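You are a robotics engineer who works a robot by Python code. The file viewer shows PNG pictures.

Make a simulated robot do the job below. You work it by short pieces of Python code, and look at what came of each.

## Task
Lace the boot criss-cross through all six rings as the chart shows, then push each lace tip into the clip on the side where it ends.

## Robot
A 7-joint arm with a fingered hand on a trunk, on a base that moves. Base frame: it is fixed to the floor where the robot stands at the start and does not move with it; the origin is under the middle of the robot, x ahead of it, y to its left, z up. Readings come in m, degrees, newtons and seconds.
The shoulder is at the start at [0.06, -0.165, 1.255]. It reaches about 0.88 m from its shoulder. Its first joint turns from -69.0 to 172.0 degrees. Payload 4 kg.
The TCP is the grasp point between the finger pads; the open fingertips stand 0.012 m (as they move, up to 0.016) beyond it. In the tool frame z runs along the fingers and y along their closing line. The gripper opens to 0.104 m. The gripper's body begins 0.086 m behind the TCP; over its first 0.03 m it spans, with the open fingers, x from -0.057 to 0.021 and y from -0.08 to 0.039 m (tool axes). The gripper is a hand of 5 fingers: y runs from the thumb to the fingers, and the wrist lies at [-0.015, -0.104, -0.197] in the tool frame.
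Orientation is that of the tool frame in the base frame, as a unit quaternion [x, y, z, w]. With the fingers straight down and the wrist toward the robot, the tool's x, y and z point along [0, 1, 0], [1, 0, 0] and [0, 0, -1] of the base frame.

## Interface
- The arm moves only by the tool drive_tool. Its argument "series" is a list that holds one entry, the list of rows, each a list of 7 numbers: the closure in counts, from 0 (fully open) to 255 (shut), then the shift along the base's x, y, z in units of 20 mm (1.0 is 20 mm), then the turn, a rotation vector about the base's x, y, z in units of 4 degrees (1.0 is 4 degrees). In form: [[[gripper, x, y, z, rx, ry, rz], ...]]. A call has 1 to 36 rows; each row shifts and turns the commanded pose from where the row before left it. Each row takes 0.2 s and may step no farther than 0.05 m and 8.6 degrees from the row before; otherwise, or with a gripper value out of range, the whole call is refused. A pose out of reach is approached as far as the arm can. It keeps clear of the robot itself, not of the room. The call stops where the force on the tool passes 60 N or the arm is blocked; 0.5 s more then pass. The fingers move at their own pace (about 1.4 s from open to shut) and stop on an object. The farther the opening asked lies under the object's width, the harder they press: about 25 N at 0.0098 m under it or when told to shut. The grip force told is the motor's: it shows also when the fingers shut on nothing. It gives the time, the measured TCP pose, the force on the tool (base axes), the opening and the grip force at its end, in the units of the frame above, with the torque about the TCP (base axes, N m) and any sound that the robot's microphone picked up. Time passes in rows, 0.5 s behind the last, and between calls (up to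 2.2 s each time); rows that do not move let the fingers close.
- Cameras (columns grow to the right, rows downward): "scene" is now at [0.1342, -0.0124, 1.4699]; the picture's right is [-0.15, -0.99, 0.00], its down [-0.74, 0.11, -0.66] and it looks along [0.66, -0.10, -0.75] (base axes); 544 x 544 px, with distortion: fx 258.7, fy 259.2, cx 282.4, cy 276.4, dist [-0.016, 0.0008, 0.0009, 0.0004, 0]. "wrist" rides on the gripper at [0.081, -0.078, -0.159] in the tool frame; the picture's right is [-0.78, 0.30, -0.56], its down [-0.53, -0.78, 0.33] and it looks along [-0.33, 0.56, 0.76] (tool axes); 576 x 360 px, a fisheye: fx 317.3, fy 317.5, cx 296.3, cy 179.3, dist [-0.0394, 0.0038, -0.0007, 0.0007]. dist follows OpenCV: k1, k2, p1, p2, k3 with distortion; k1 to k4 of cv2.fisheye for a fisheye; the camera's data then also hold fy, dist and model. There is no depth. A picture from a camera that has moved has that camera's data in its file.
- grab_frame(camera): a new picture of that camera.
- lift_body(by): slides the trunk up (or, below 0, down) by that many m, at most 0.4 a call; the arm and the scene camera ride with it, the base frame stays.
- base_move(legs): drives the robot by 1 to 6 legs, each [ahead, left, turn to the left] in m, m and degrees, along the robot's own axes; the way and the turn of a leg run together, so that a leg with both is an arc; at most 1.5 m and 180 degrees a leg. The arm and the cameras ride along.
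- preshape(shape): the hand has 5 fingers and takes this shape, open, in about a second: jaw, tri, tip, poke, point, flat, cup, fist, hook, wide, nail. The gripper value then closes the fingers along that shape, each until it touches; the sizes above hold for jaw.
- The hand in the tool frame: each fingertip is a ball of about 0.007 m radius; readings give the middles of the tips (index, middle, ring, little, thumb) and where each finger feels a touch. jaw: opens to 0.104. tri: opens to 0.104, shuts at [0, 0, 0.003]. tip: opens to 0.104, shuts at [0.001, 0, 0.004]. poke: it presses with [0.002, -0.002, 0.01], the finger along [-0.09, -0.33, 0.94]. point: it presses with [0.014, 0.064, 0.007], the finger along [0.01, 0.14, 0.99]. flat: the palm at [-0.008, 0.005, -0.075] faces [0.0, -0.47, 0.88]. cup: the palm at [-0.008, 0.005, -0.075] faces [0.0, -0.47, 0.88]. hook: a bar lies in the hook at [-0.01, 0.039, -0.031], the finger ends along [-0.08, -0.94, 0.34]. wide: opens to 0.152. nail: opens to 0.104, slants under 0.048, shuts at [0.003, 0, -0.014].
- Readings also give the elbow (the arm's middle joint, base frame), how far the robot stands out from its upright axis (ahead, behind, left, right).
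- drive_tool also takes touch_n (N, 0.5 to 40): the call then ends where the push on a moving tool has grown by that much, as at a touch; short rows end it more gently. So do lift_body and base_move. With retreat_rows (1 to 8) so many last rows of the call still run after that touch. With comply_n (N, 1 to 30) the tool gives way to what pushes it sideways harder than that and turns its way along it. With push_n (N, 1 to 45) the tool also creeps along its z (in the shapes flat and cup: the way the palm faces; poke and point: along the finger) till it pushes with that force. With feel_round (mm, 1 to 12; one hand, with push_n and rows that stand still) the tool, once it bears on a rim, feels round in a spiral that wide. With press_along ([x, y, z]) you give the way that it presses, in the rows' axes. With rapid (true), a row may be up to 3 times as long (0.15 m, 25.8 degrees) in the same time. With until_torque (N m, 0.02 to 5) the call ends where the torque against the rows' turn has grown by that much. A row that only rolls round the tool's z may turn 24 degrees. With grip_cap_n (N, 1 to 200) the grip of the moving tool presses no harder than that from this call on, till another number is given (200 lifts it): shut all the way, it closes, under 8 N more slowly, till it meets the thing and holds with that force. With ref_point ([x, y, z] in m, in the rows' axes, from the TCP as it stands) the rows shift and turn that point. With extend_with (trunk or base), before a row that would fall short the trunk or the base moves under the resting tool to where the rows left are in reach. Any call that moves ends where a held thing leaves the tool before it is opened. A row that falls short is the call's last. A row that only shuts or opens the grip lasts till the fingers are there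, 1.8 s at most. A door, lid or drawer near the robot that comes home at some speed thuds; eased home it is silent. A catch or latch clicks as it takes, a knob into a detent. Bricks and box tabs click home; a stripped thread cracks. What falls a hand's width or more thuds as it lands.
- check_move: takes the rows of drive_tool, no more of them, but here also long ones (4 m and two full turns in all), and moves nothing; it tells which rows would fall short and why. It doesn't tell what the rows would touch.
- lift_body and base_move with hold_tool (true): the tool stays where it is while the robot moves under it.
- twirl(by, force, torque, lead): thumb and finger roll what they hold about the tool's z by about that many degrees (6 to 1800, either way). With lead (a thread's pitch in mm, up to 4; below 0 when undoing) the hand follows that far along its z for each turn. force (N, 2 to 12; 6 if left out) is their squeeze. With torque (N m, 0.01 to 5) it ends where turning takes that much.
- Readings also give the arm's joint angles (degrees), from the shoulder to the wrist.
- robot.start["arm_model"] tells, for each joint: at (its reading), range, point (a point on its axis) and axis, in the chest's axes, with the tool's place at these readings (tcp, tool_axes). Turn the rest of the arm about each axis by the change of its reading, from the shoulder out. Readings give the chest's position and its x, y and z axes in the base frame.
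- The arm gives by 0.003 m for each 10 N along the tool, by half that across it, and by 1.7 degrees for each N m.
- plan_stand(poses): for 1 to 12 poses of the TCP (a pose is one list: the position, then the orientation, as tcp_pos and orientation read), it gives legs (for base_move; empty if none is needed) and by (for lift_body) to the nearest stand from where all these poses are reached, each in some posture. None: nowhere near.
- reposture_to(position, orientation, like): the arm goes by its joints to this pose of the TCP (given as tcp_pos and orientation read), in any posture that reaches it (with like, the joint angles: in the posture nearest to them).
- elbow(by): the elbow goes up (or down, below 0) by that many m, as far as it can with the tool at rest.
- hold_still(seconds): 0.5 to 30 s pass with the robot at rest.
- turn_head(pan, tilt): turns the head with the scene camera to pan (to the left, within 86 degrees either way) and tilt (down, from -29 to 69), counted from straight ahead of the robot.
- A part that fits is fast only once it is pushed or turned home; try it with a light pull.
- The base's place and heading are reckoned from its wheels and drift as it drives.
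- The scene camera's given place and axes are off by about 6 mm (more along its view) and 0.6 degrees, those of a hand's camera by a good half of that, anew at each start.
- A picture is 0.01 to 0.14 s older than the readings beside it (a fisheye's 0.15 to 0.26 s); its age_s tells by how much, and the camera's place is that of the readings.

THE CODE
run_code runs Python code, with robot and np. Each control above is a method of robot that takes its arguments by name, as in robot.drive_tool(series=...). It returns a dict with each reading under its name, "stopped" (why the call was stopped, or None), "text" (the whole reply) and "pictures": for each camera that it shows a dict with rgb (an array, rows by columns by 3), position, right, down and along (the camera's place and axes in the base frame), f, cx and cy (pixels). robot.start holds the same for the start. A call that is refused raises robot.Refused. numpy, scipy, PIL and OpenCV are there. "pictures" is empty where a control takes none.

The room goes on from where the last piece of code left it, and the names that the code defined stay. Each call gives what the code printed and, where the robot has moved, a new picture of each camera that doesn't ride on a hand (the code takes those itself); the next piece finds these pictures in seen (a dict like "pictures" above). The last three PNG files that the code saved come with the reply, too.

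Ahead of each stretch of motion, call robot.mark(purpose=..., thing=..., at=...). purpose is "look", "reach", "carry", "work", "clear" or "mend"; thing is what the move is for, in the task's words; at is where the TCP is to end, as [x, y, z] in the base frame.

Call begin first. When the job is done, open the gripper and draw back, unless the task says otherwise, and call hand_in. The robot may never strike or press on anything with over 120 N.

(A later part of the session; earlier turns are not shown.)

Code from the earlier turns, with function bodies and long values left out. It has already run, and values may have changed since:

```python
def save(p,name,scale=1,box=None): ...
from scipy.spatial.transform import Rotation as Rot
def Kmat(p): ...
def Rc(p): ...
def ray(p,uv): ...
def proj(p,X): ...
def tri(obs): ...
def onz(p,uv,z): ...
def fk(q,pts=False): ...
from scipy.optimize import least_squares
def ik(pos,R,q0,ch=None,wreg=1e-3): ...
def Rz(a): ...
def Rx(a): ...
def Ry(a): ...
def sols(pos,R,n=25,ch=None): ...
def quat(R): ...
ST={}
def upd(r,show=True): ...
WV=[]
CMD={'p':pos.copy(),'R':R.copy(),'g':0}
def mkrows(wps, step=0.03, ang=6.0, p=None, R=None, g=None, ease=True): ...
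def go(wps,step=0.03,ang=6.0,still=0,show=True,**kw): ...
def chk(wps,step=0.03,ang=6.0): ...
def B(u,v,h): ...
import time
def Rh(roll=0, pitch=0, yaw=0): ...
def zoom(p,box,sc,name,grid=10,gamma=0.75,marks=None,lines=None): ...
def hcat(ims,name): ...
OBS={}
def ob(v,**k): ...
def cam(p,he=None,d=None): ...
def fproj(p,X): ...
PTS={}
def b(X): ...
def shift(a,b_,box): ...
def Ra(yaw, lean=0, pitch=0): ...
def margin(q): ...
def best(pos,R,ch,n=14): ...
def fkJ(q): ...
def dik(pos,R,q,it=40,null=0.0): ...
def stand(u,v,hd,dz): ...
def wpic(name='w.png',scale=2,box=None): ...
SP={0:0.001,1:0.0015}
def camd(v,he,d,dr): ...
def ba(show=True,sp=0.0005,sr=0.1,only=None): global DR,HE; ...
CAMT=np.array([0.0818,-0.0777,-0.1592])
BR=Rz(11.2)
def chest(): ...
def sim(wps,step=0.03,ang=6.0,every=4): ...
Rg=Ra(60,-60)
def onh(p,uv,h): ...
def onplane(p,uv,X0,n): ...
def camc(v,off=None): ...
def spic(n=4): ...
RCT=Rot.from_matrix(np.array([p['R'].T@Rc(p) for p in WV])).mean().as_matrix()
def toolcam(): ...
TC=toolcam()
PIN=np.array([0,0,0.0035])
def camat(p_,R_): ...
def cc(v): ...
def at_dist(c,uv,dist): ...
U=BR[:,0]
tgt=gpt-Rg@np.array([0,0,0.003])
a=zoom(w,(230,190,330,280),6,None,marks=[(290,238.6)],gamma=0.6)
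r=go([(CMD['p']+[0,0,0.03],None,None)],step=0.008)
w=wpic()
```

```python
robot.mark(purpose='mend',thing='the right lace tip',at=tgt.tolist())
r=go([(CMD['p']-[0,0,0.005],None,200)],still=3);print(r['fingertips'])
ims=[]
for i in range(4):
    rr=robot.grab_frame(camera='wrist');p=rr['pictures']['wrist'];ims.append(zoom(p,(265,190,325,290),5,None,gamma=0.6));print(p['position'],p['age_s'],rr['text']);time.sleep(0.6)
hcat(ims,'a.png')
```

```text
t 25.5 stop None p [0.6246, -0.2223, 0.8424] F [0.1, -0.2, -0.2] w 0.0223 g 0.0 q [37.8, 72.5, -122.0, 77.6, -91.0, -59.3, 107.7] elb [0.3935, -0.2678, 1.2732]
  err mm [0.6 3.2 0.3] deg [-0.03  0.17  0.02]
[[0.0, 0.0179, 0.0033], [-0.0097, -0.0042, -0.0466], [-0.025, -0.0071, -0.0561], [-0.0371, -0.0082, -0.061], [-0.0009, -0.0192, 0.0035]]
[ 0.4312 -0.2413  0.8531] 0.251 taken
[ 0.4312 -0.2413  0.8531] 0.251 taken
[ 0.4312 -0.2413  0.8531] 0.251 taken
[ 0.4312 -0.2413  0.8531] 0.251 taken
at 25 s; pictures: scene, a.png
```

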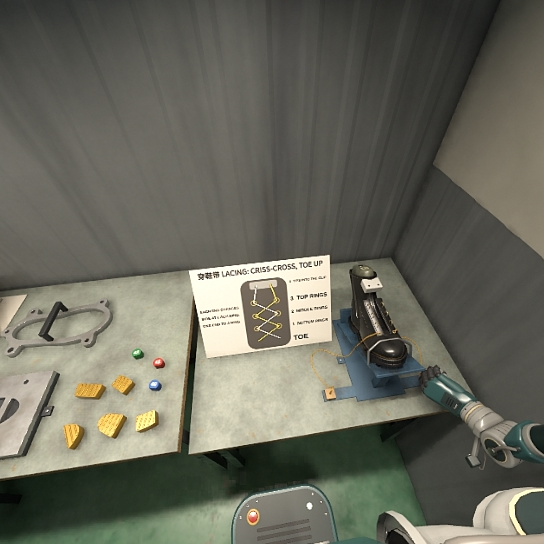

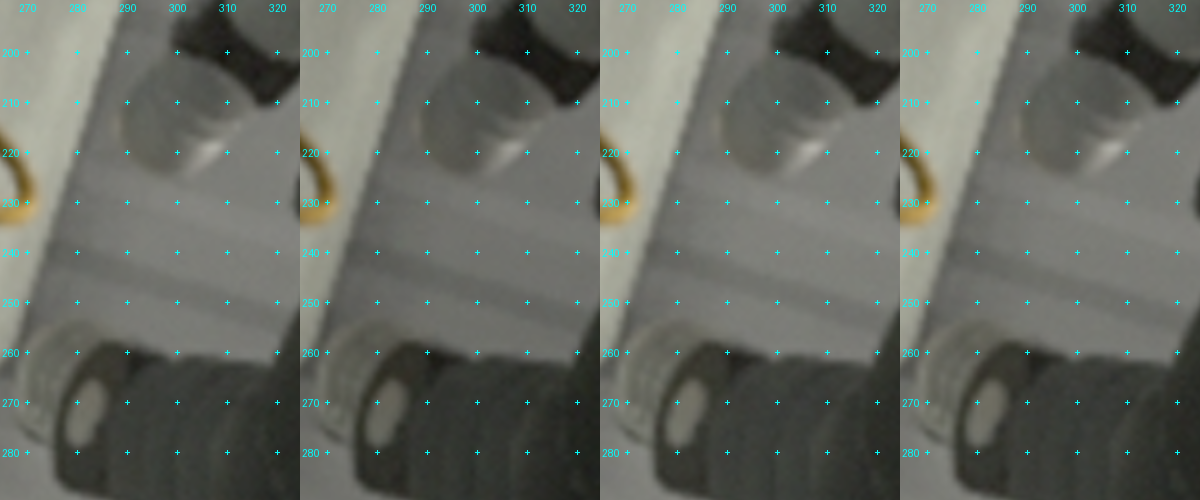

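```python
print(WV[7]['tips'],WV[8]['tips'])
def wpic(name='w.png',scale=2,box=None,n=3):
    ps=[robot.grab_frame(camera='wrist')['pictures']['wrist'] for i in range(n+1)][1:]
    p=dict(ps[-1]);p['rgb']=np.mean([x['rgb'] for x in ps],0).round().astype(np.uint8)
    p['tcp']=ST['p'].copy();p['R']=ST['R'].copy();p['tips']=ST['r']['fingertips'];p['cmd']=(CMD['p'].copy(),CMD['R'].copy());WV.append(p)
    if name: save(p,name,scale,box)
    print('WV',len(WV)-1,'given-cmd',np.round((p['position']-p['R']@CAMT-CMD['p'])@BR*1000,1));return p
w=wpic(None)
zoom(w,(185,180,285,260),11,'a.png',gamma=0.6,marks=fproj(cam(w),np.array([PTS[n] for n in ['hR','r1','r2','r3','r4','r5','pl']])))
hcat([zoom(WV[v],(260,190,330,290),6,None,gamma=0.6) for v in (6,7,8)],'b.png')
```

```text
[[0.0, 0.0149, 0.0041], [-0.0095, -0.0044, -0.0471], [-0.025, -0.0069, -0.0548], [-0.036, -0.0082, -0.0614], [0.0004, -0.015, 0.0026]] [[0.0022, 0.0032, 0.004], [-0.009, -0.0036, -0.0522], [-0.0247, -0.0067, -0.0589], [-0.0364, -0.0074, -0.0648], [0.001, -0.0059, 0.0012]]
WV 10 given-cmd [ 1.5 -0.1  1.7]
at 25 s; pictures: a.png, b.png
```

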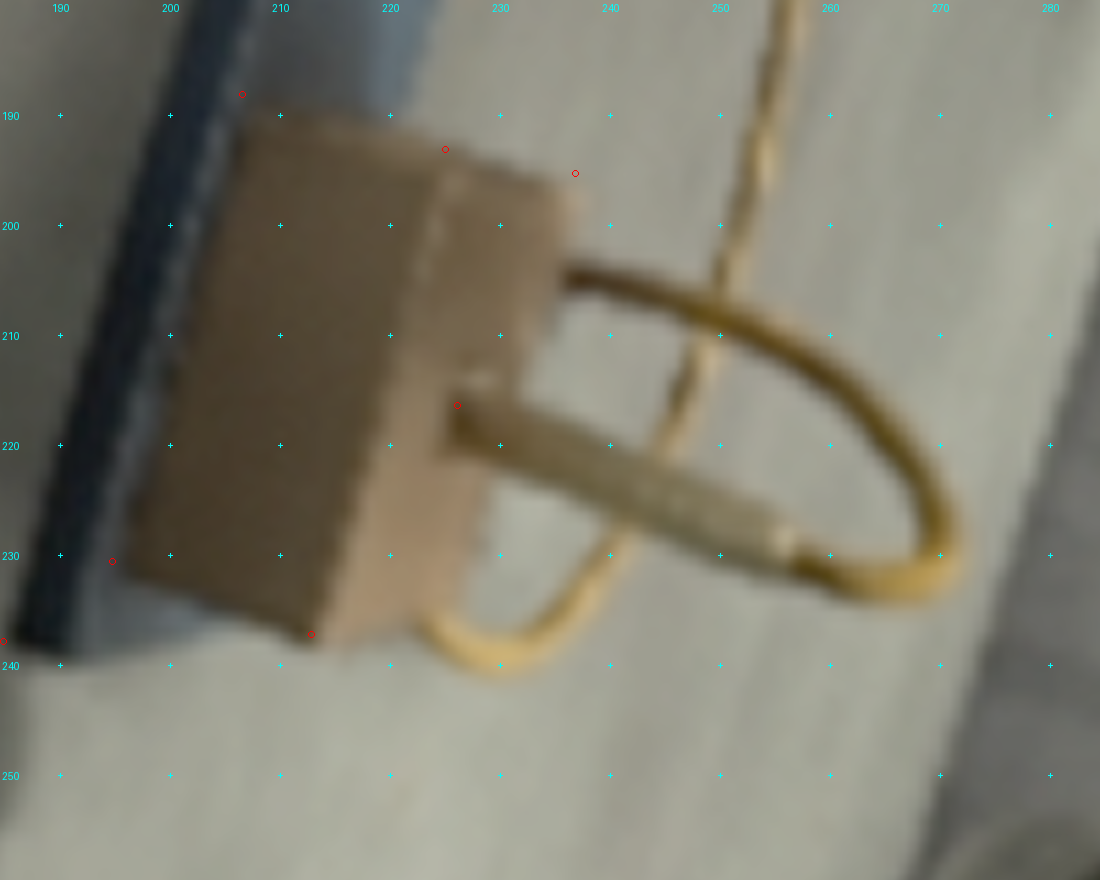

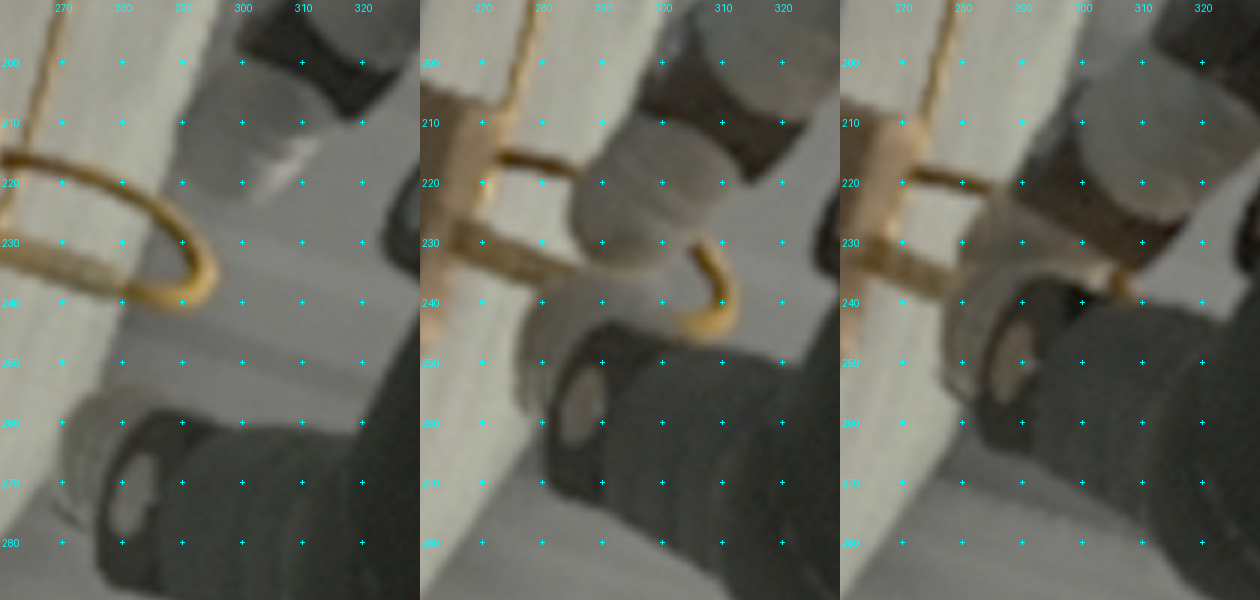

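```python
def mkTC():
    global TC
    TC=toolcam();o,d=ray(TC,(290,238.6));sh=PIN-(o+d*np.dot(PIN-o,d));TC['position']=TC['position']+sh
    print('TC',TC['position']*1000,'shift',sh*1000,fproj(TC,np.array(WV[0]['tips']))[[0,4]])
mkTC()
c=cc(10)
def size_depth(c,uva,uvb,X0,n,L):
    A=onplane(c,uva,X0,n);Bp=onplane(c,uvb,X0,n);k=L/np.linalg.norm(A-Bp);return c['position']+(A-c['position'])*k,c['position']+(Bp-c['position'])*k
for v,a_,b_ in [(10,(224.7,194.3),(213,238.3)),(7,(267.3,206.3),(255.3,251.7)),(6,(253,208),(241,248.8))]:
    A,Bp=size_depth(cc(v),a_,b_,B(-0.147,0,0),U,0.0288);print(v,b(A),b(Bp))
X0=B(-0.1285,0,0)
top=onplane(c,(256.5,230.3),X0,U);base=onplane(c,(226.3,218),X0,U);print(b(top),b(base))
print('in tool of view 7',Rg.T@(top-[0,0,0.004]-WV[7]['cmd'][0])*1000)
gpt=top+(base-top)*0.2
tgt=gpt-Rg@np.array([0,0,0.002]);print(b(tgt))
r=go([(tgt-Rg[:,2]*0.012,None,None),(tgt,None,None)],step=0.01,still=2)
w=wpic(None)
zoom(w,(230,190,340,290),10,'a.png',marks=[(290,238.6)]+list(fproj(cc(-1),np.array([top,base]))),gamma=0.6)
```

```text
TC [  82.04    -76.1622 -156.2251] shift [0.3861 0.324  0.0438] [[308.4462 161.7682]
 [258.9789 329.676 ]]
10 [-138.8383 -136.8316 -188.4361] [-138.8383 -165.6165 -187.5034]
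7 [-139.7723 -135.4731 -185.3901] [-139.7723 -164.248  -184.1871]
6 [-142.5775 -136.4605 -184.8614] [-142.5775 -165.259  -184.5679]
[-128.5    -152.9225 -164.127 ] [-128.5    -151.802  -185.6885]
in tool of view 7 [-2.4213  1.2642 10.5504]
[-130.     -151.8324 -167.4393]
t 27.1 stop None p [0.6341, -0.2266, 0.8171] F [-0.3, 0.0, -0.3] w 0.0224 g 0.0 q [35.0, 67.1, -121.5, 69.4, -90.1, -60.8, 111.1] elb [0.4038, -0.2535, 1.2478]
  err mm [1.6 0.3 2.5] deg [-0.03  0.17  0.02]
WV 11 given-cmd [ 2.5 -2.5  2.2]
at 27 s; pictures: scene, a.png
```

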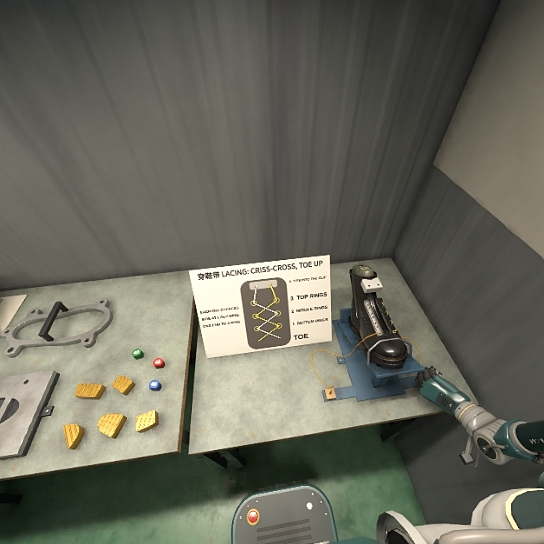

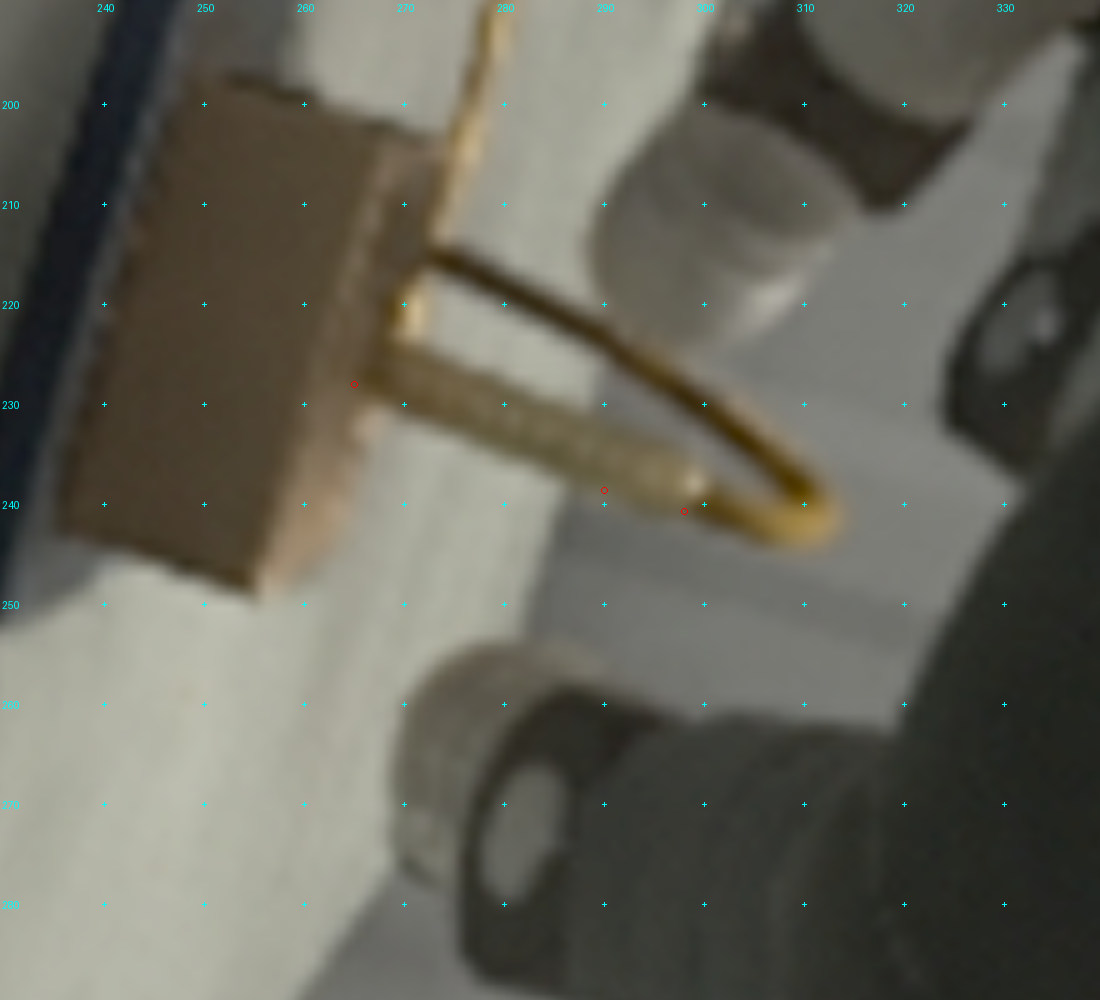

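```python
tgt=CMD['p']+Rg[:,1]*0.0012+[0,0,0.0017]
r=go([(tgt,None,None),(None,None,255)],still=4,grip_cap_n=6)
def rep(r):
    for l in r['text'].split('\n'):
        if l.split(':')[0] in ('fingertips','touch','mean force','moment','sound','width','grasp_force') or 'ound' in l: print('   ',l)
rep(r)
w=wpic(None)
zoom(w,(230,190,340,290),8,'a.png',marks=[(290,238.6)],gamma=0.6)
```

```text
t 29.6 stop None p [0.6337, -0.226, 0.8184] F [0.9, -0.4, 0.0] w 0.0 g 5.1 q [35.2, 67.4, -121.4, 70.0, -90.1, -60.6, 110.7] elb [0.4052, -0.2562, 1.246]
  err mm [ 0.8 -0.3  2.1] deg [-0.03  0.17  0.02]
    mean force: [0.79, -0.19, 0.55]
    moment: [0.0, -0.02, -0.01]
    width: 0.0
    grasp_force: 5.1
    fingertips: [[0.0029, 0.0055, 0.0039], [-0.0091, -0.0049, -0.0567], [-0.025, -0.0062, -0.0622], [-0.0379, -0.0071, -0.0677], [0.0, -0.0058, 0.0041]]
    touch: [[0.0033, 0.0024, -0.002], -, -, -, [0.0018, -0.0005, -0.003]]
WV 12 given-cmd [ 1.9 -1.1  1. ]
at 30 s; pictures: scene, a.png
```

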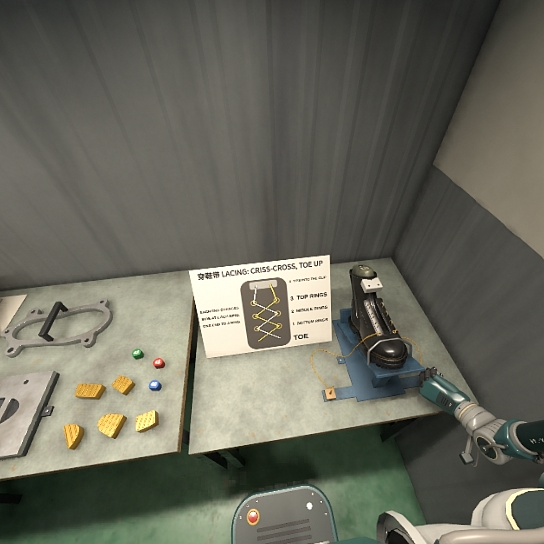

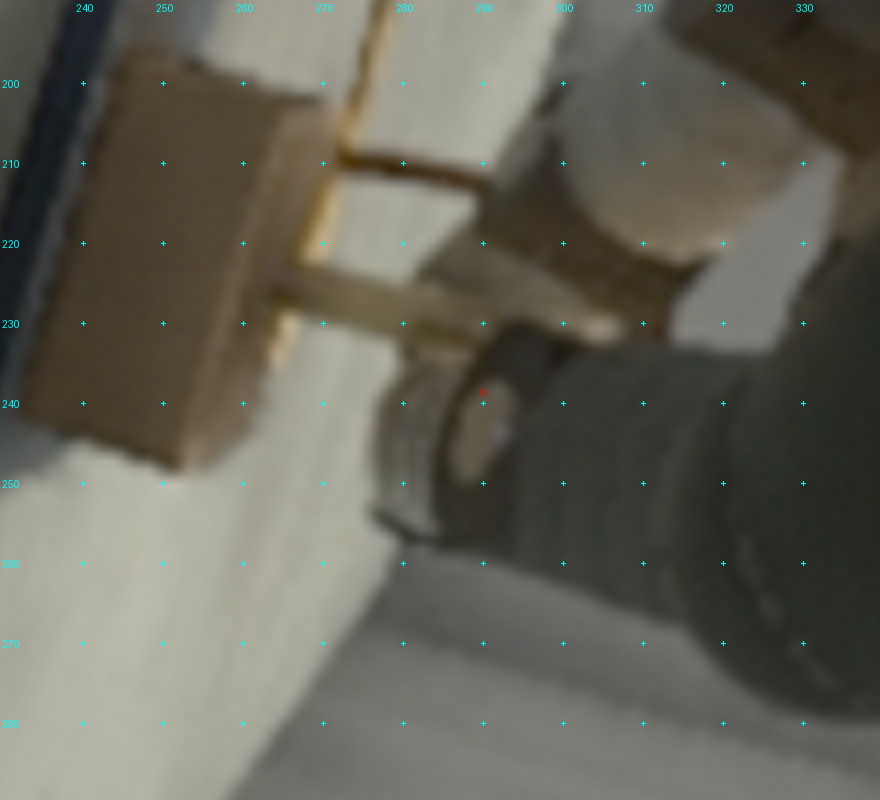

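```python
print(WV[9]['tips'])
r=go([(None,None,215),(CMD['p']-Rg[:,2]*0.005,None,None)],still=3);rep(r)
w=wpic(None)
zoom(w,(230,190,340,290),10,'a.png',marks=[(290,238.6)],gamma=0.6)
```

```text
[[0.0016, 0.0018, 0.0037], [-0.0088, -0.0031, -0.0558], [-0.0248, -0.0042, -0.0636], [-0.037, -0.0069, -0.068], [-0.0004, -0.0054, 0.0019]]
t 31.3 stop None p [0.6303, -0.2239, 0.8203] F [0.2, -0.8, 0.6] w 0.0183 g 0.0 q [35.3, 68.2, -121.3, 71.6, -90.0, -60.6, 109.7] elb [0.4034, -0.2587, 1.2542]
  err mm [1.5 0.4 1.5] deg [-0.03  0.17  0.02]
    mean force: [-0.26, 0.05, 0.45]
    moment: [0.02, -0.03, -0.03]
    width: 0.0183
    grasp_force: 0.0
    fingertips: [[0.0, 0.0162, 0.0041], [-0.0074, -0.0031, -0.0474], [-0.0247, -0.0068, -0.0559], [-0.036, -0.0082, -0.0621], [0.0004, -0.0174, 0.0021]]
WV 13 given-cmd [ 1.4 -1.1  2.5]
at 31 s; pictures: scene, a.png
```

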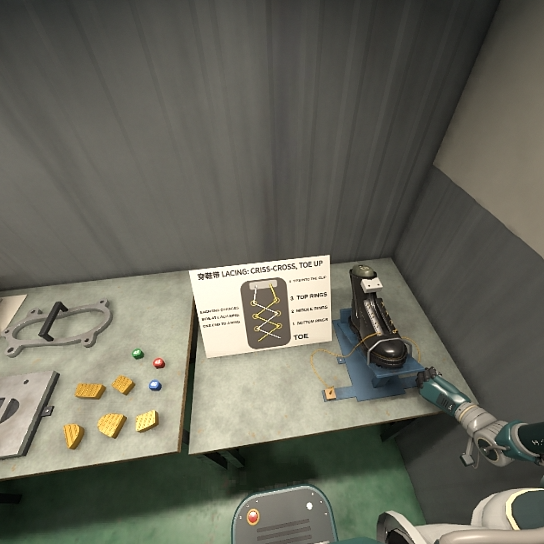

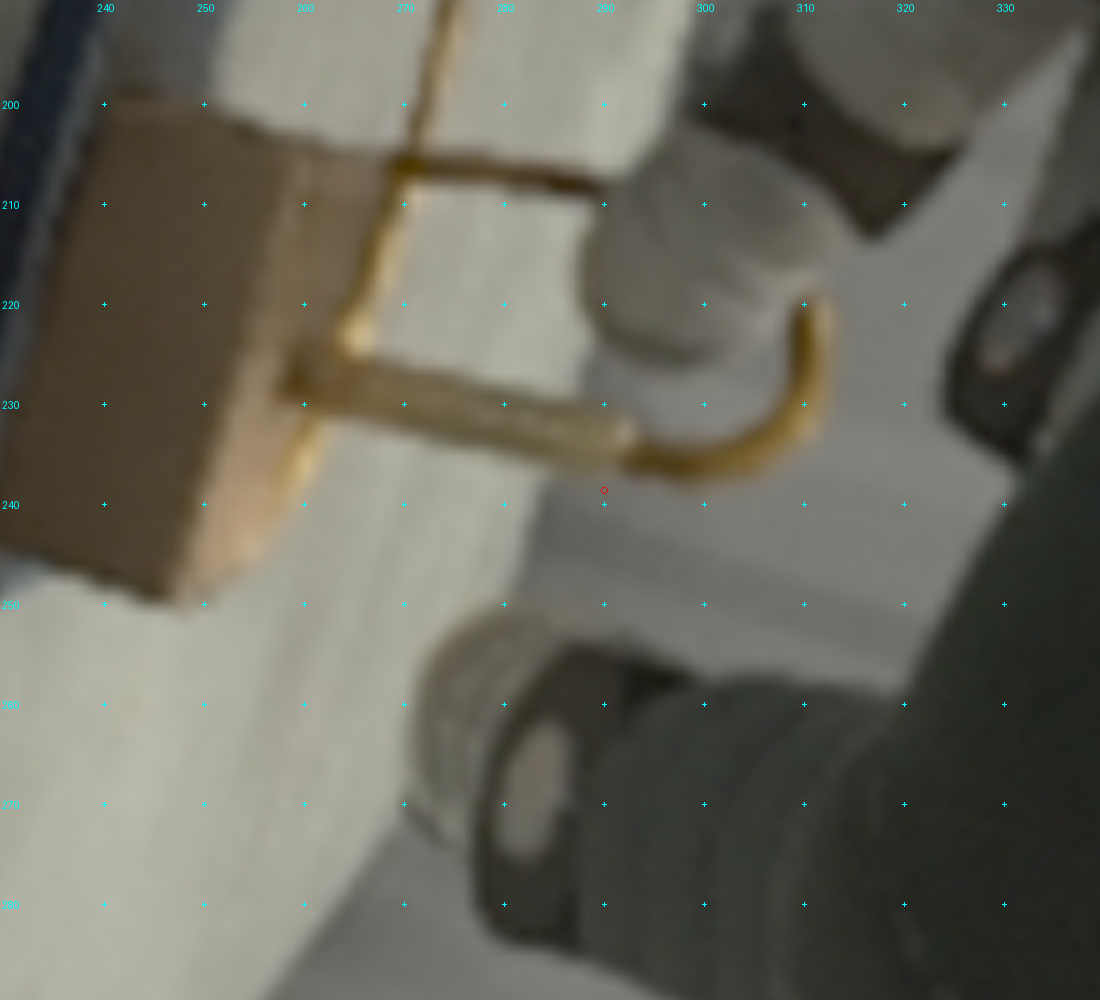

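```python
nn=Rg@np.array([-0.5,0,0.866])
tgt=CMD['p']+Rg[:,1]*0.001-nn*0.0012+[0,0,-0.003]
r=go([(tgt,None,None),(None,None,255)],still=4,grip_cap_n=10)
rep(r)
w=wpic(None)
zoom(w,(230,190,340,290),8,'a.png',marks=[(290,238.6)],gamma=0.6)
```

```text
t 33.6 stop None p [0.6281, -0.2232, 0.8168] F [-0.3, -0.6, 0.4] w 0.0001 g 4.2 q [34.7, 67.5, -121.2, 70.9, -89.8, -61.0, 109.8] elb [0.4036, -0.2608, 1.2501]
  err mm [ 0.1 -0.2  1. ] deg [-0.03  0.17  0.02]
    mean force: [-0.05, -0.44, 0.3]
    moment: [-0.03, 0.0, 0.0]
    width: 0.0001
    grasp_force: 4.2
    fingertips: [[0.0011, 0.0075, 0.0035], [-0.0082, -0.0036, -0.0561], [-0.0252, -0.0052, -0.0635], [-0.0362, -0.0057, -0.0682], [0.0001, -0.0071, 0.0035]]
    touch: [[0.0014, 0.0036, 0.0031], -, -, -, [0.0007, -0.0019, 0.0028]]
WV 14 given-cmd [ 2.1 -0.6  1.9]
at 34 s; pictures: scene, a.png
```

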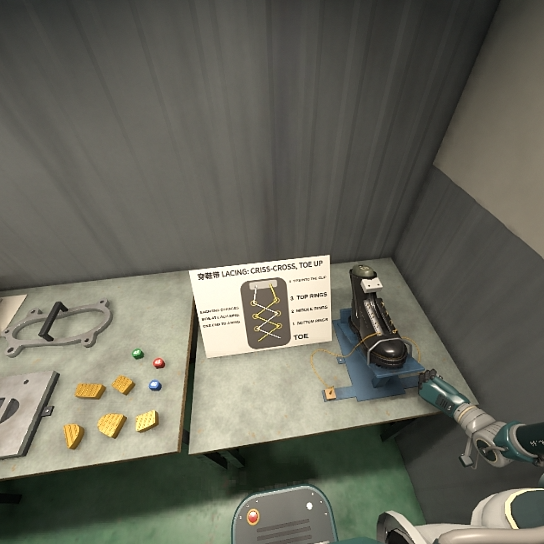

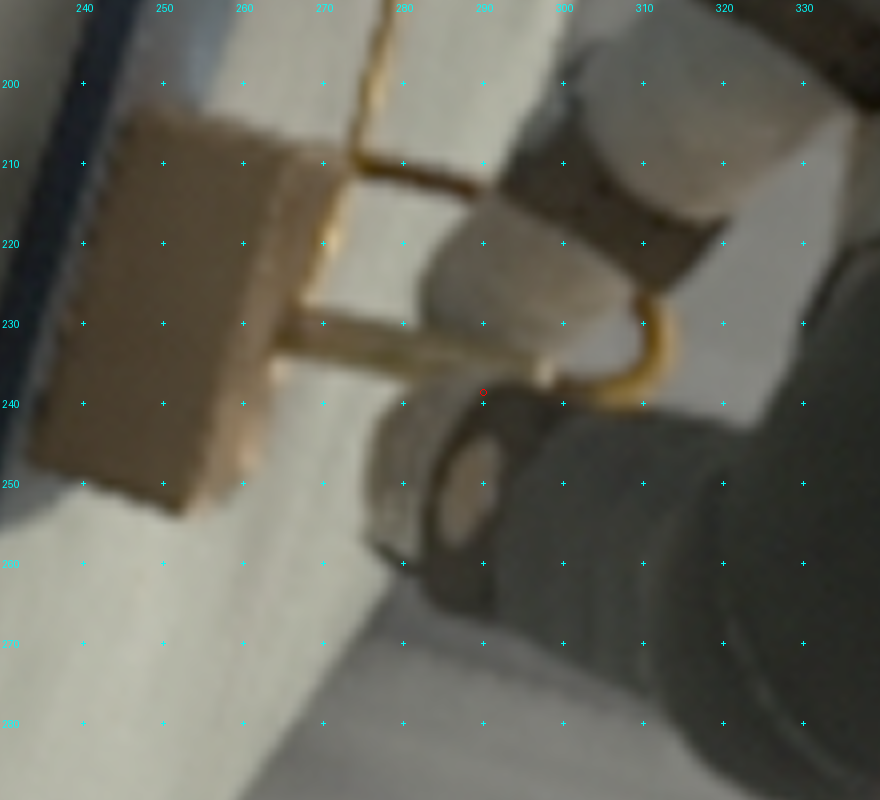

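```python
robot.mark(purpose='carry',thing='the right lace tip',at=(CMD['p']+[0,0,0.035]).tolist())
r=go([(CMD['p']+[0,0,0.016],None,None,0.005),(CMD['p']+[0,0,0.04],None,None,0.012)],still=2);rep(r)
w=wpic()
zoom(w,(220,190,330,280),10,'a.png',marks=[(290,238.6)],gamma=0.6)
```

```text
t 35.4 stop None p [0.6291, -0.2232, 0.8559] F [-0.2, 0.0, -0.2] w 0.0001 g 4.3 q [38.6, 75.1, -120.2, 80.6, -92.2, -57.0, 106.9] elb [0.3912, -0.2754, 1.2877]
  err mm [ 1.1 -0.2  0.1] deg [-0.03  0.17  0.02]
    mean force: [0.12, 0.12, 0.33]
    moment: [-0.03, 0.04, -0.01]
    width: 0.0001
    grasp_force: 4.3
    fingertips: [[0.0011, 0.0075, 0.0035], [-0.0082, -0.0036, -0.0561], [-0.0245, -0.0048, -0.0652], [-0.0373, -0.0062, -0.0691], [0.0001, -0.0071, 0.0035]]
    touch: [[0.0018, 0.0034, 0.0021], -, -, -, [0.0019, -0.0017, 0.0016]]
WV 15 given-cmd [ 0.3 -1.8  1.9]
at 35 s; pictures: scene, w.png, a.png
```

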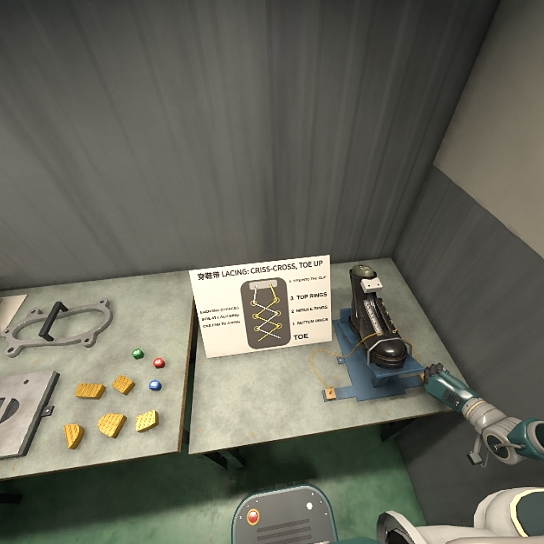

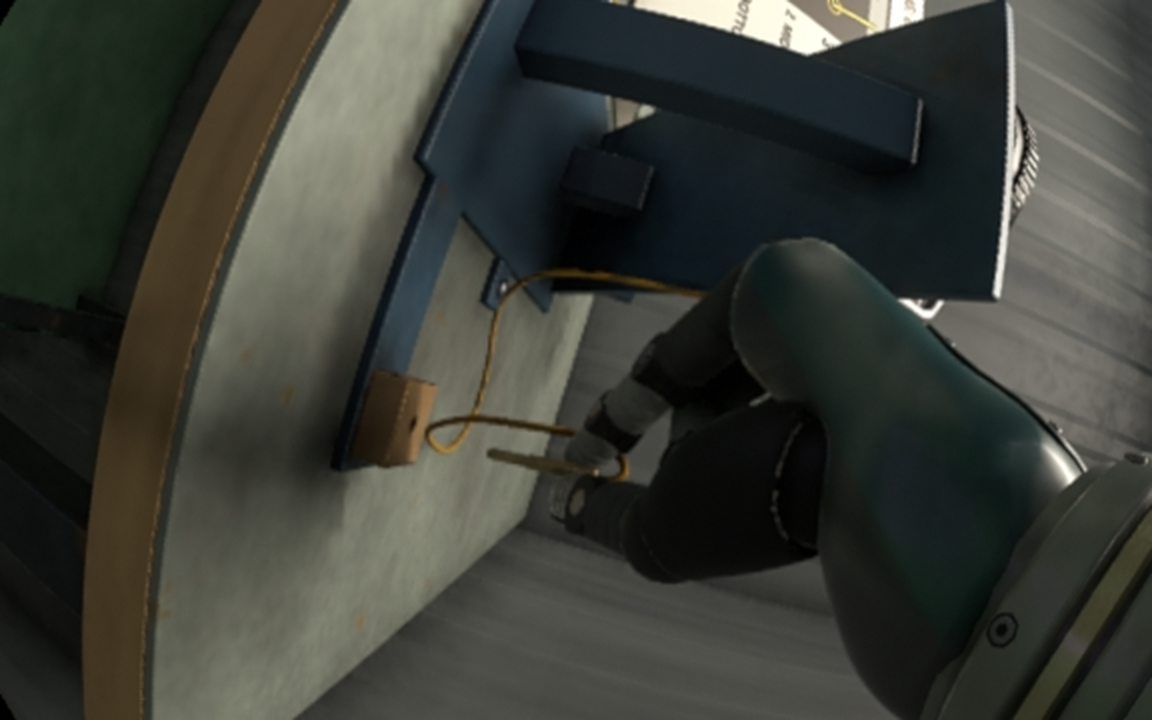

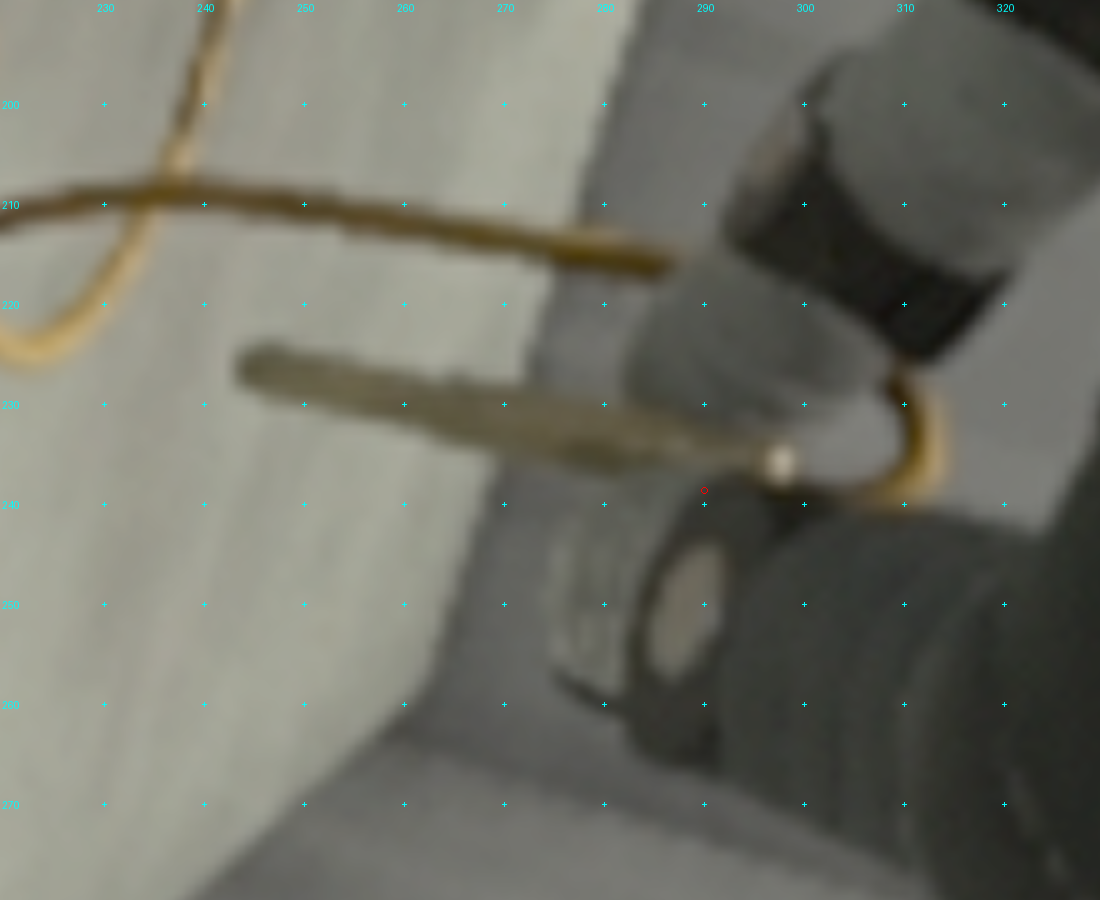

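```python
def tipdir(uv_tip,uv_pin,y_tip=0.0,y_pin=0.0008):
    A=onplane(TC,uv_pin,np.array([0,y_pin,0]),np.array([0,1.,0]));T=onplane(TC,uv_tip,np.array([0,y_tip,0]),np.array([0,1.,0]))
    d=T-A;print('pin',A*1000,'tip',T*1000,'len',np.linalg.norm(d)*1000,'alpha',np.degrees(np.arctan2(d[0],d[2])));return A,T
for y in (0.001,-0.002,-0.005): tipdir((243,226.3),(290,235.3),y)
R1=Ra(0,25)
p1=B(-0.0305,-0.022,0.035)
wps=[(B(-0.13,-0.14,-0.02),Ra(50,-40),None),(B(-0.07,-0.09,0.06),Ra(20,0),None),(p1,R1,None)]
sim(wps);chk(wps)
```

```text
pin [1.9434 0.8    1.1471] tip [23.5642  1.     25.9755] len 32.92338237156441 alpha 41.04958510573426
pin [1.9434 0.8    1.1471] tip [25.8377 -2.     18.8917] len 29.89394123044398 alpha 53.40126939801136
pin [1.9434 0.8    1.1471] tip [28.1112 -5.     11.8079] len 28.84518010761642 alpha 67.83387001220015
3 e0.0000 [  55   99 -110  106  -91  -17  115] tcp [-130. -140.  -20.] elb [-467. -173.  404.] wr [-285. -146.  141.] cam [-306.  -93.   49.]
7 e0.0000 [ 22 101 -69 110 -37  -3  90] tcp [-103. -118.   16.] elb [-446. -172.  433.] wr [-230. -137.  199.] cam [-251.  -58.  128.]
11 e0.0000 [-18 111 -29 107 -15   5 102] tcp [-77. -96.  51.] elb [-385. -156.  490.] wr [-176. -138.  247.] cam [-188.  -41.  202.]
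15 e0.0000 [-33 110 -13 103  -5   9 114] tcp [-50. -56.  48.] elb [-360. -156.  473.] wr [-147. -131.  235.] cam [-138.  -25.  219.]
18 e0.0000 [-48 106   3 100   2   9 121] tcp [-30. -22.  35.] elb [-352. -161.  439.] wr [-135. -119.  207.] cam [-108.  -15.  214.]
19 every row is in reach
fingertips at the last pose, as now bent (base frame): [[0.713, -0.076, 1.014], [0.709, -0.111, 1.065], [0.711, -0.13, 1.065], [0.713, -0.143, 1.065], [0.699, -0.08, 1.015]]
at 35 s; pictures: scene
```

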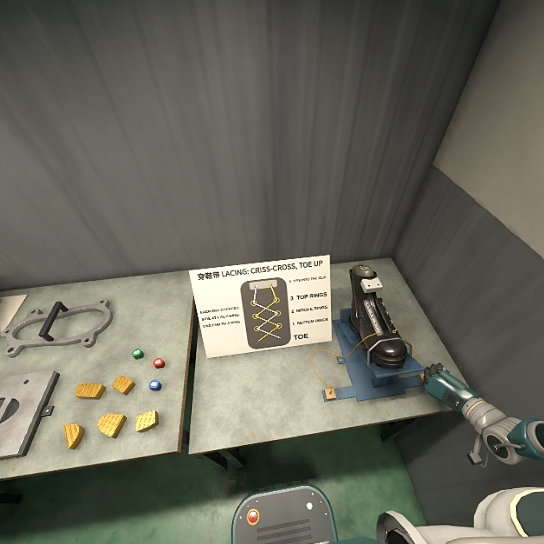

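```python
robot.mark(purpose='carry',thing='the right lace tip to the bottom left ring',at=p1.tolist())
r=go(wps,still=3);rep(r)
w=wpic()
zoom(w,(190,130,350,330),6,'a.png',gamma=0.6)
s4=spic()
zoom(s4,(355,290,425,350),14,'b.png',gamma=0.6)
```

```text
t 40.5 stop None p [0.7068, -0.0793, 1.0166] F [0.3, 0.3, -0.4] w 0.0001 g 5.3 q [-49.2, 105.3, 4.5, 99.9, -1.0, 9.2, 122.8] elb [0.4134, -0.2753, 1.4233]
  err mm [ 1.9  0.9 -0.4] deg [-0.04 -0.05  0.26]
    mean force: [0.14, -0.01, -0.04]
    moment: [0.04, 0.02, -0.02]
    width: 0.0001
    grasp_force: 5.3
    fingertips: [[0.0006, 0.006, 0.0037], [-0.008, -0.0031, -0.0571], [-0.0245, -0.0048, -0.0652], [-0.0373, -0.0062, -0.0691], [-0.0001, -0.0063, 0.0033]]
    touch: [[0.0027, 0.0014, 0.0001], -, -, -, [0.0025, -0.0024, 0.0005]]
WV 16 given-cmd [ 1.9  0.3 -0.4]
at 41 s; pictures: scene, w.png, a.png, b.png
```

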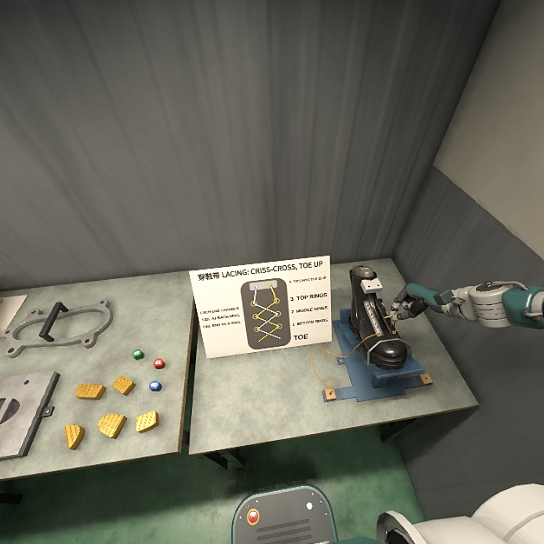

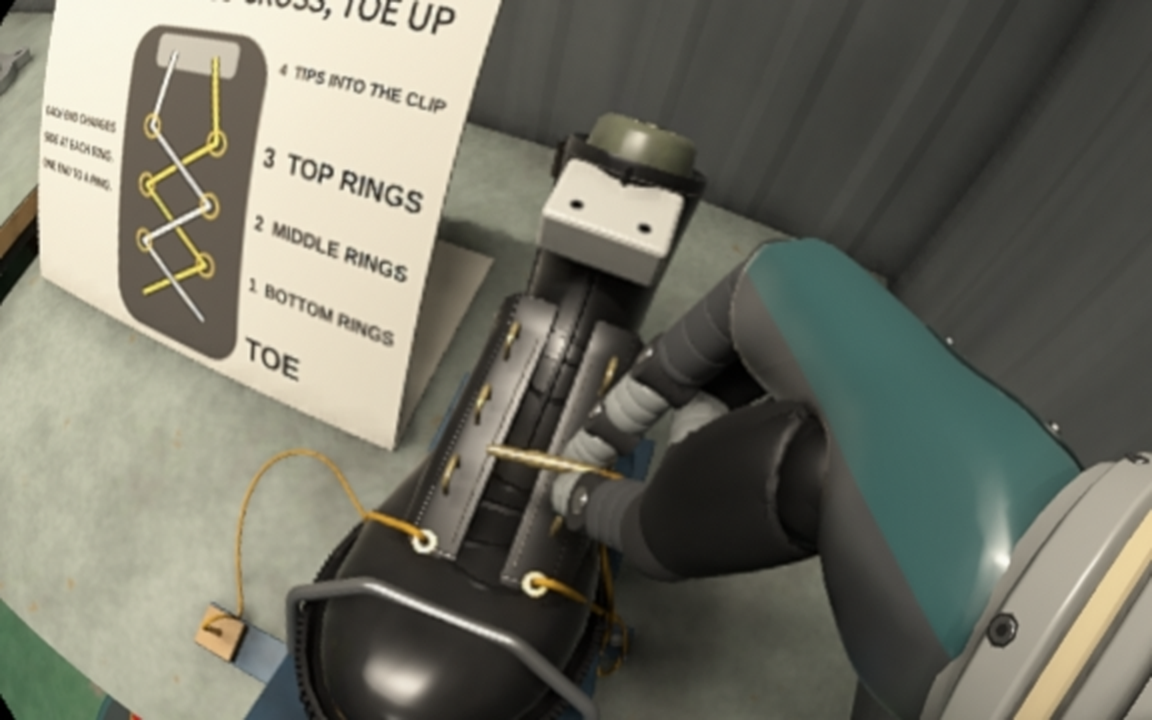

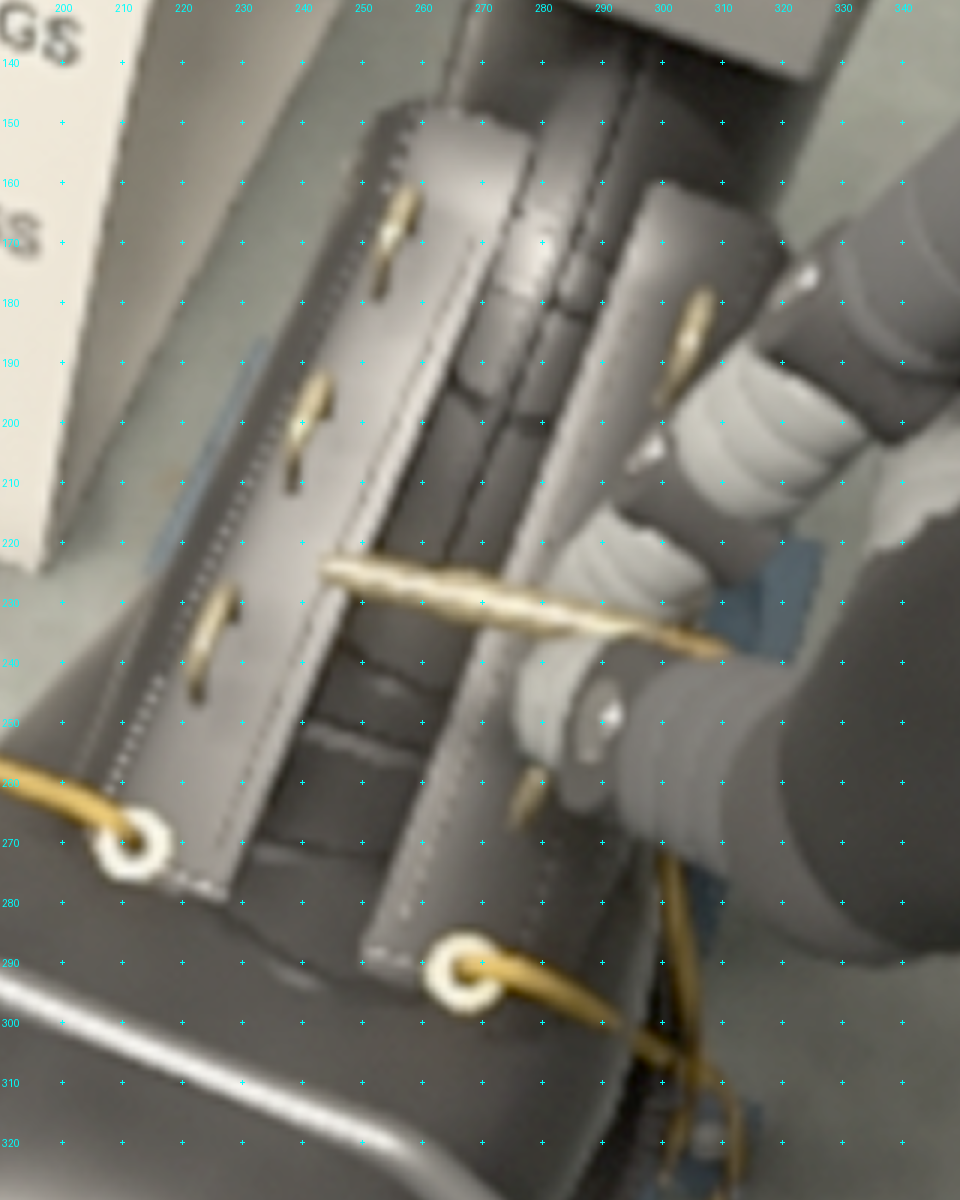

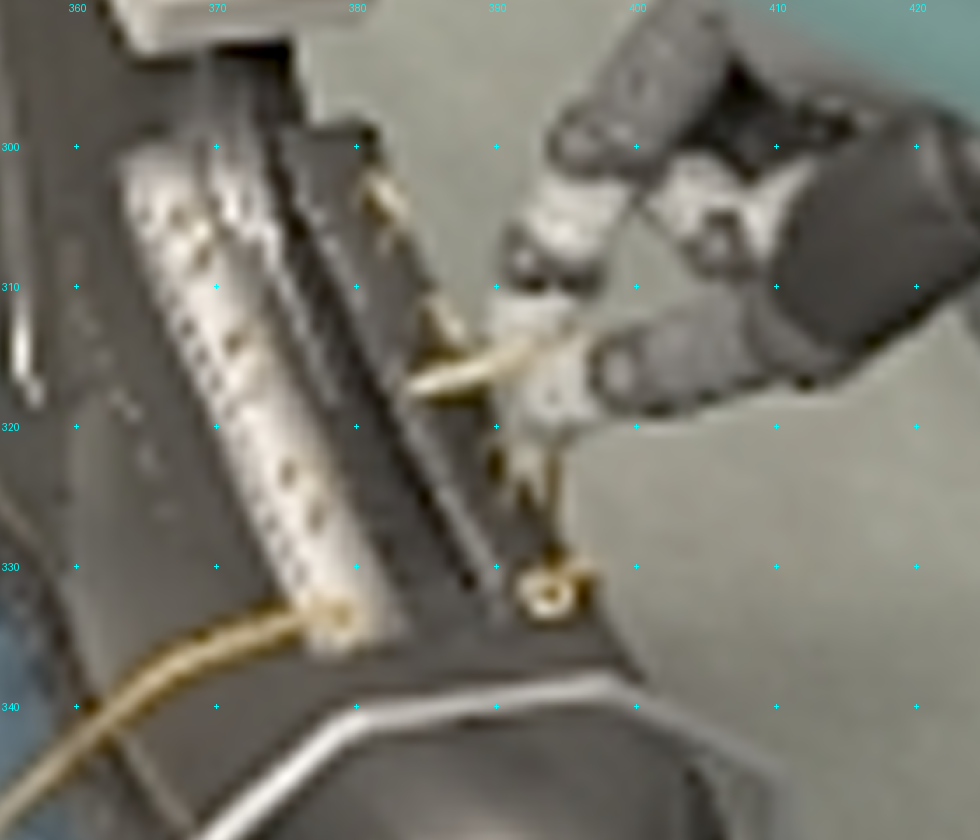

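```python
def blob(p,uv,r=6,dark=True):
    g=p['rgb'].astype(float).mean(2);uv=np.array(uv,float)
    for it in range(3):
        x0,y0=np.round(uv).astype(int);P=g[y0-r:y0+r+1,x0-r:x0+r+1];yy,xx=np.mgrid[-r:r+1,-r:r+1]
        bg=np.percentile(P,70 if dark else 30);Wt=np.clip((bg-P if dark else P-bg)-0.2*np.abs(bg-(P.min() if dark else P.max())),0,None)*(xx**2+yy**2<=r*r)
        uv=np.array([x0+(Wt*xx).sum()/Wt.sum(),y0+(Wt*yy).sum()/Wt.sum()])
    return uv
w=WV[16]
ob(16,L1a=(222.3,246),L2a=(238.3,210.5),L3a=(252.8,178.5),R1a=(276,266.5),R3a=(300.3,196.3),EL=(211.7,270.2),ER=(267.2,291.7),CL=blob(w,(288,102)),CR=blob(w,(322,114)),chart=(196.3,224.6))
SP.update({2:0.001,4:0.001,5:0.0015,6:0.0015,7:0.0015,9:0.002})
ba(sp=0.0007,only=['L1a','L1b','L1t','R1a','R1b','R1t','L3t','R3t','L3a','R3a','EL','ER','CL','CR','hR','hL','chart'])
def pnp(c,pairs,rot=False):
    X=np.array([PTS[n] if isinstance(n,str) else n for n,_ in pairs]);uv=np.array([u for _,u in pairs],float)
    def mk(x):
        q=dict(c);q['position']=c['position']+x[:3]
        if rot:
            Rr=Rot.from_rotvec(x[3:]).as_matrix()
            for k in ['right','down','along']: q[k]=Rr@c[k]
        return q
    pr=(lambda q:fproj(q,X)) if c['model']=='fisheye' else (lambda q:proj(q,X))
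    s=least_squares(lambda x:np.r_[(pr(mk(x))-uv).ravel()/0.4,x[:3]/0.005,x[3:]/np.radians(rot if rot else 1)],np.zeros(6),x_scale=1e-3)
    print('pnp shift',np.round(s.x[:3]@BR*1000,1),np.round(np.degrees(s.x[3:]),2),'rms px',round(np.sqrt(np.mean((pr(mk(s.x))-uv)**2)),2));return mk(s.x),s.x[:3]
c,DEL=pnp(cc(16),[(n,o[16]) for n,o in OBS.items() if 16 in o and n!='chart'])
sc,_=pnp(s4,[('CL',blob(s4,(368.6,285),2)),('CR',blob(s4,(378,284),2)),('EL',(378.7,333.5)),('ER',(393.7,331.8)),('hL',(329.7,392.8)),('screw',(340,359.6))],rot=0.6)
X,e=tri([(c,(243,224)),(sc,(383.3,317.6))]);print(b(X),e,'tool',(X-CMD['p']-DEL)@ST['R']*1000)
for y in (0.001,-0.002,-0.005):
    A,T=tipdir((243,224),(290,233.7),y,0.0);print(proj(sc,CMD['p']+DEL+np.array([A,T])@ST['R'].T))
```

```text
HE [-0.8897  0.0681  1.3036] [-0.3611  0.4402  0.117 ] sd [0.7622 0.7521 1.092 ] [0.157  0.1763 0.1768] rms 0.6363590195007715 DR [2.8367 5.0569] 0.49374498428961905
 view 0 [-0.05  0.05 -0.48] [-0.07  0.02 -0.02]
 view 1 [-3.46  1.39  1.16] [-0.09  0.03  0.01]
 view 2 [ 0.85 -0.44  0.09] [0.33 0.   0.03]
 view 3 [ 0.14 -0.08  0.11] [-0.01 -0.03 -0.01]
 view 4 [-0.16  0.83  0.29] [-0.03  0.    0.01]
 view 5 [-0.28 -0.44  1.83] [ 0.   -0.01 -0.01]
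 view 6 [ 0.18  2.23 -0.68] [-0.01 -0.    0.01]
 view 7 [ 0.59 -0.39 -0.93] [ 0.02 -0.   -0.  ]
 view 9 [-0.58  1.71 -3.11] [0.   0.01 0.01]
 view 16 [ 0.04 -0.95 -0.  ] [-0.01 -0.02 -0.01]
L3a [23.7 20.3 -4.4] sd [1.1 0.9 1.2] res [0.1, 0.1, 0.1, 0.3]
L1a [-37.6  20.2  -5.3] sd [0.9 0.8 1.2] res [0.3, 0.2, 0.6, 0.4]
R3a [ 23.6 -20.2  -4.4] sd [1.1 0.9 1.2] res [0.1, 0.1, 0.4, 0.2]
R1a [-37.9 -20.4  -4.4] sd [0.9 0.9 1.2] res [0.7, 0.2, 0.4, 0.4]
R1b [-26.2 -20.3  -4.7] sd [1.  0.9 1.2] res [0.3, 0.2, 0.1]
EL [-57.6  20.2  -4.4] sd [0.9 0.8 1.2] res [0.3, 0.1, 0.8, 0.2, 0.2]
ER [-57.7 -20.7  -3.9] sd [0.9 0.9 1.2] res [0.4, 0.2, 0.2, 0.2]
CL [70.4 13.8 43.9] sd [1.4 0.9 1. ] res [0.2, 0.3, 0.2, 0.4]
CR [ 70.1 -13.7  44.2] sd [1.4 0.9 1. ] res [0.1, 0.3, 0.0, 0.4]
L3t [28.2 20.9  8.2] sd [1.2 0.9 1.2] res [0.7, 0.5, 0.1]
L1t [-31.7  20.4   7.5] sd [0.9 0.9 1.2] res [0.5, 0.2, 0.3]
R3t [ 28.5 -20.4   8.3] sd [1.2 0.9 1.2] res [0.3, 0.2, 0.6]
R1t [-31.3 -20.4   7.8] sd [0.9 0.9 1.2] res [0.4, 0.1, 0.4]
chart [  38.1   98.5 -198.9] sd [1.4 1.5 2.6] res [1.3, 0.8, 0.2, 1.9, 0.1]
hL [-133.6  151.9 -185.2] sd [1.5 1.5 2.2] res [0.8, 0.3, 0.6]
L1b [-25.8  20.   -5.5] sd [1.  1.1 1.5] res [0.0, 0.0]
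hR [-134.1 -149.4 -183.2] sd [2.8 1.  1.2] res [0.7, 0.3, 0.2, 0.3]
pnp shift [ 1.  -1.6  1.3] [0. 0. 0.] rms px 0.27
pnp shift [-2.6  1.7  5.9] [ 0.24 -0.15  0.29] rms px 0.22
[-31.1228   8.0388  31.9642] [array([-0. ,  0.2]), array([-0. , -0.1])] tool [26.9031 -1.4839 17.2838]
pin [ 4.0768  0.     -2.3577] tip [25.2171  1.     22.7125] len 32.80892958298808 alpha 40.13899782079205
[[394.3614 313.9729]
 [382.0374 317.9578]]
pin [ 4.0768  0.     -2.3577] tip [27.4263 -2.     15.7556] len 29.619059379937134 alpha 52.19762373868319
[[394.3614 313.9729]
 [383.5877 317.3729]]
pin [ 4.0768  0.     -2.3577] tip [29.6355 -5.      8.7986] len 28.33215448911783 alpha 66.41883159075905
[[394.3614 313.9729]
 [385.1712 316.7754]]
at 41 s; pictures: none, as the robot has not moved
```

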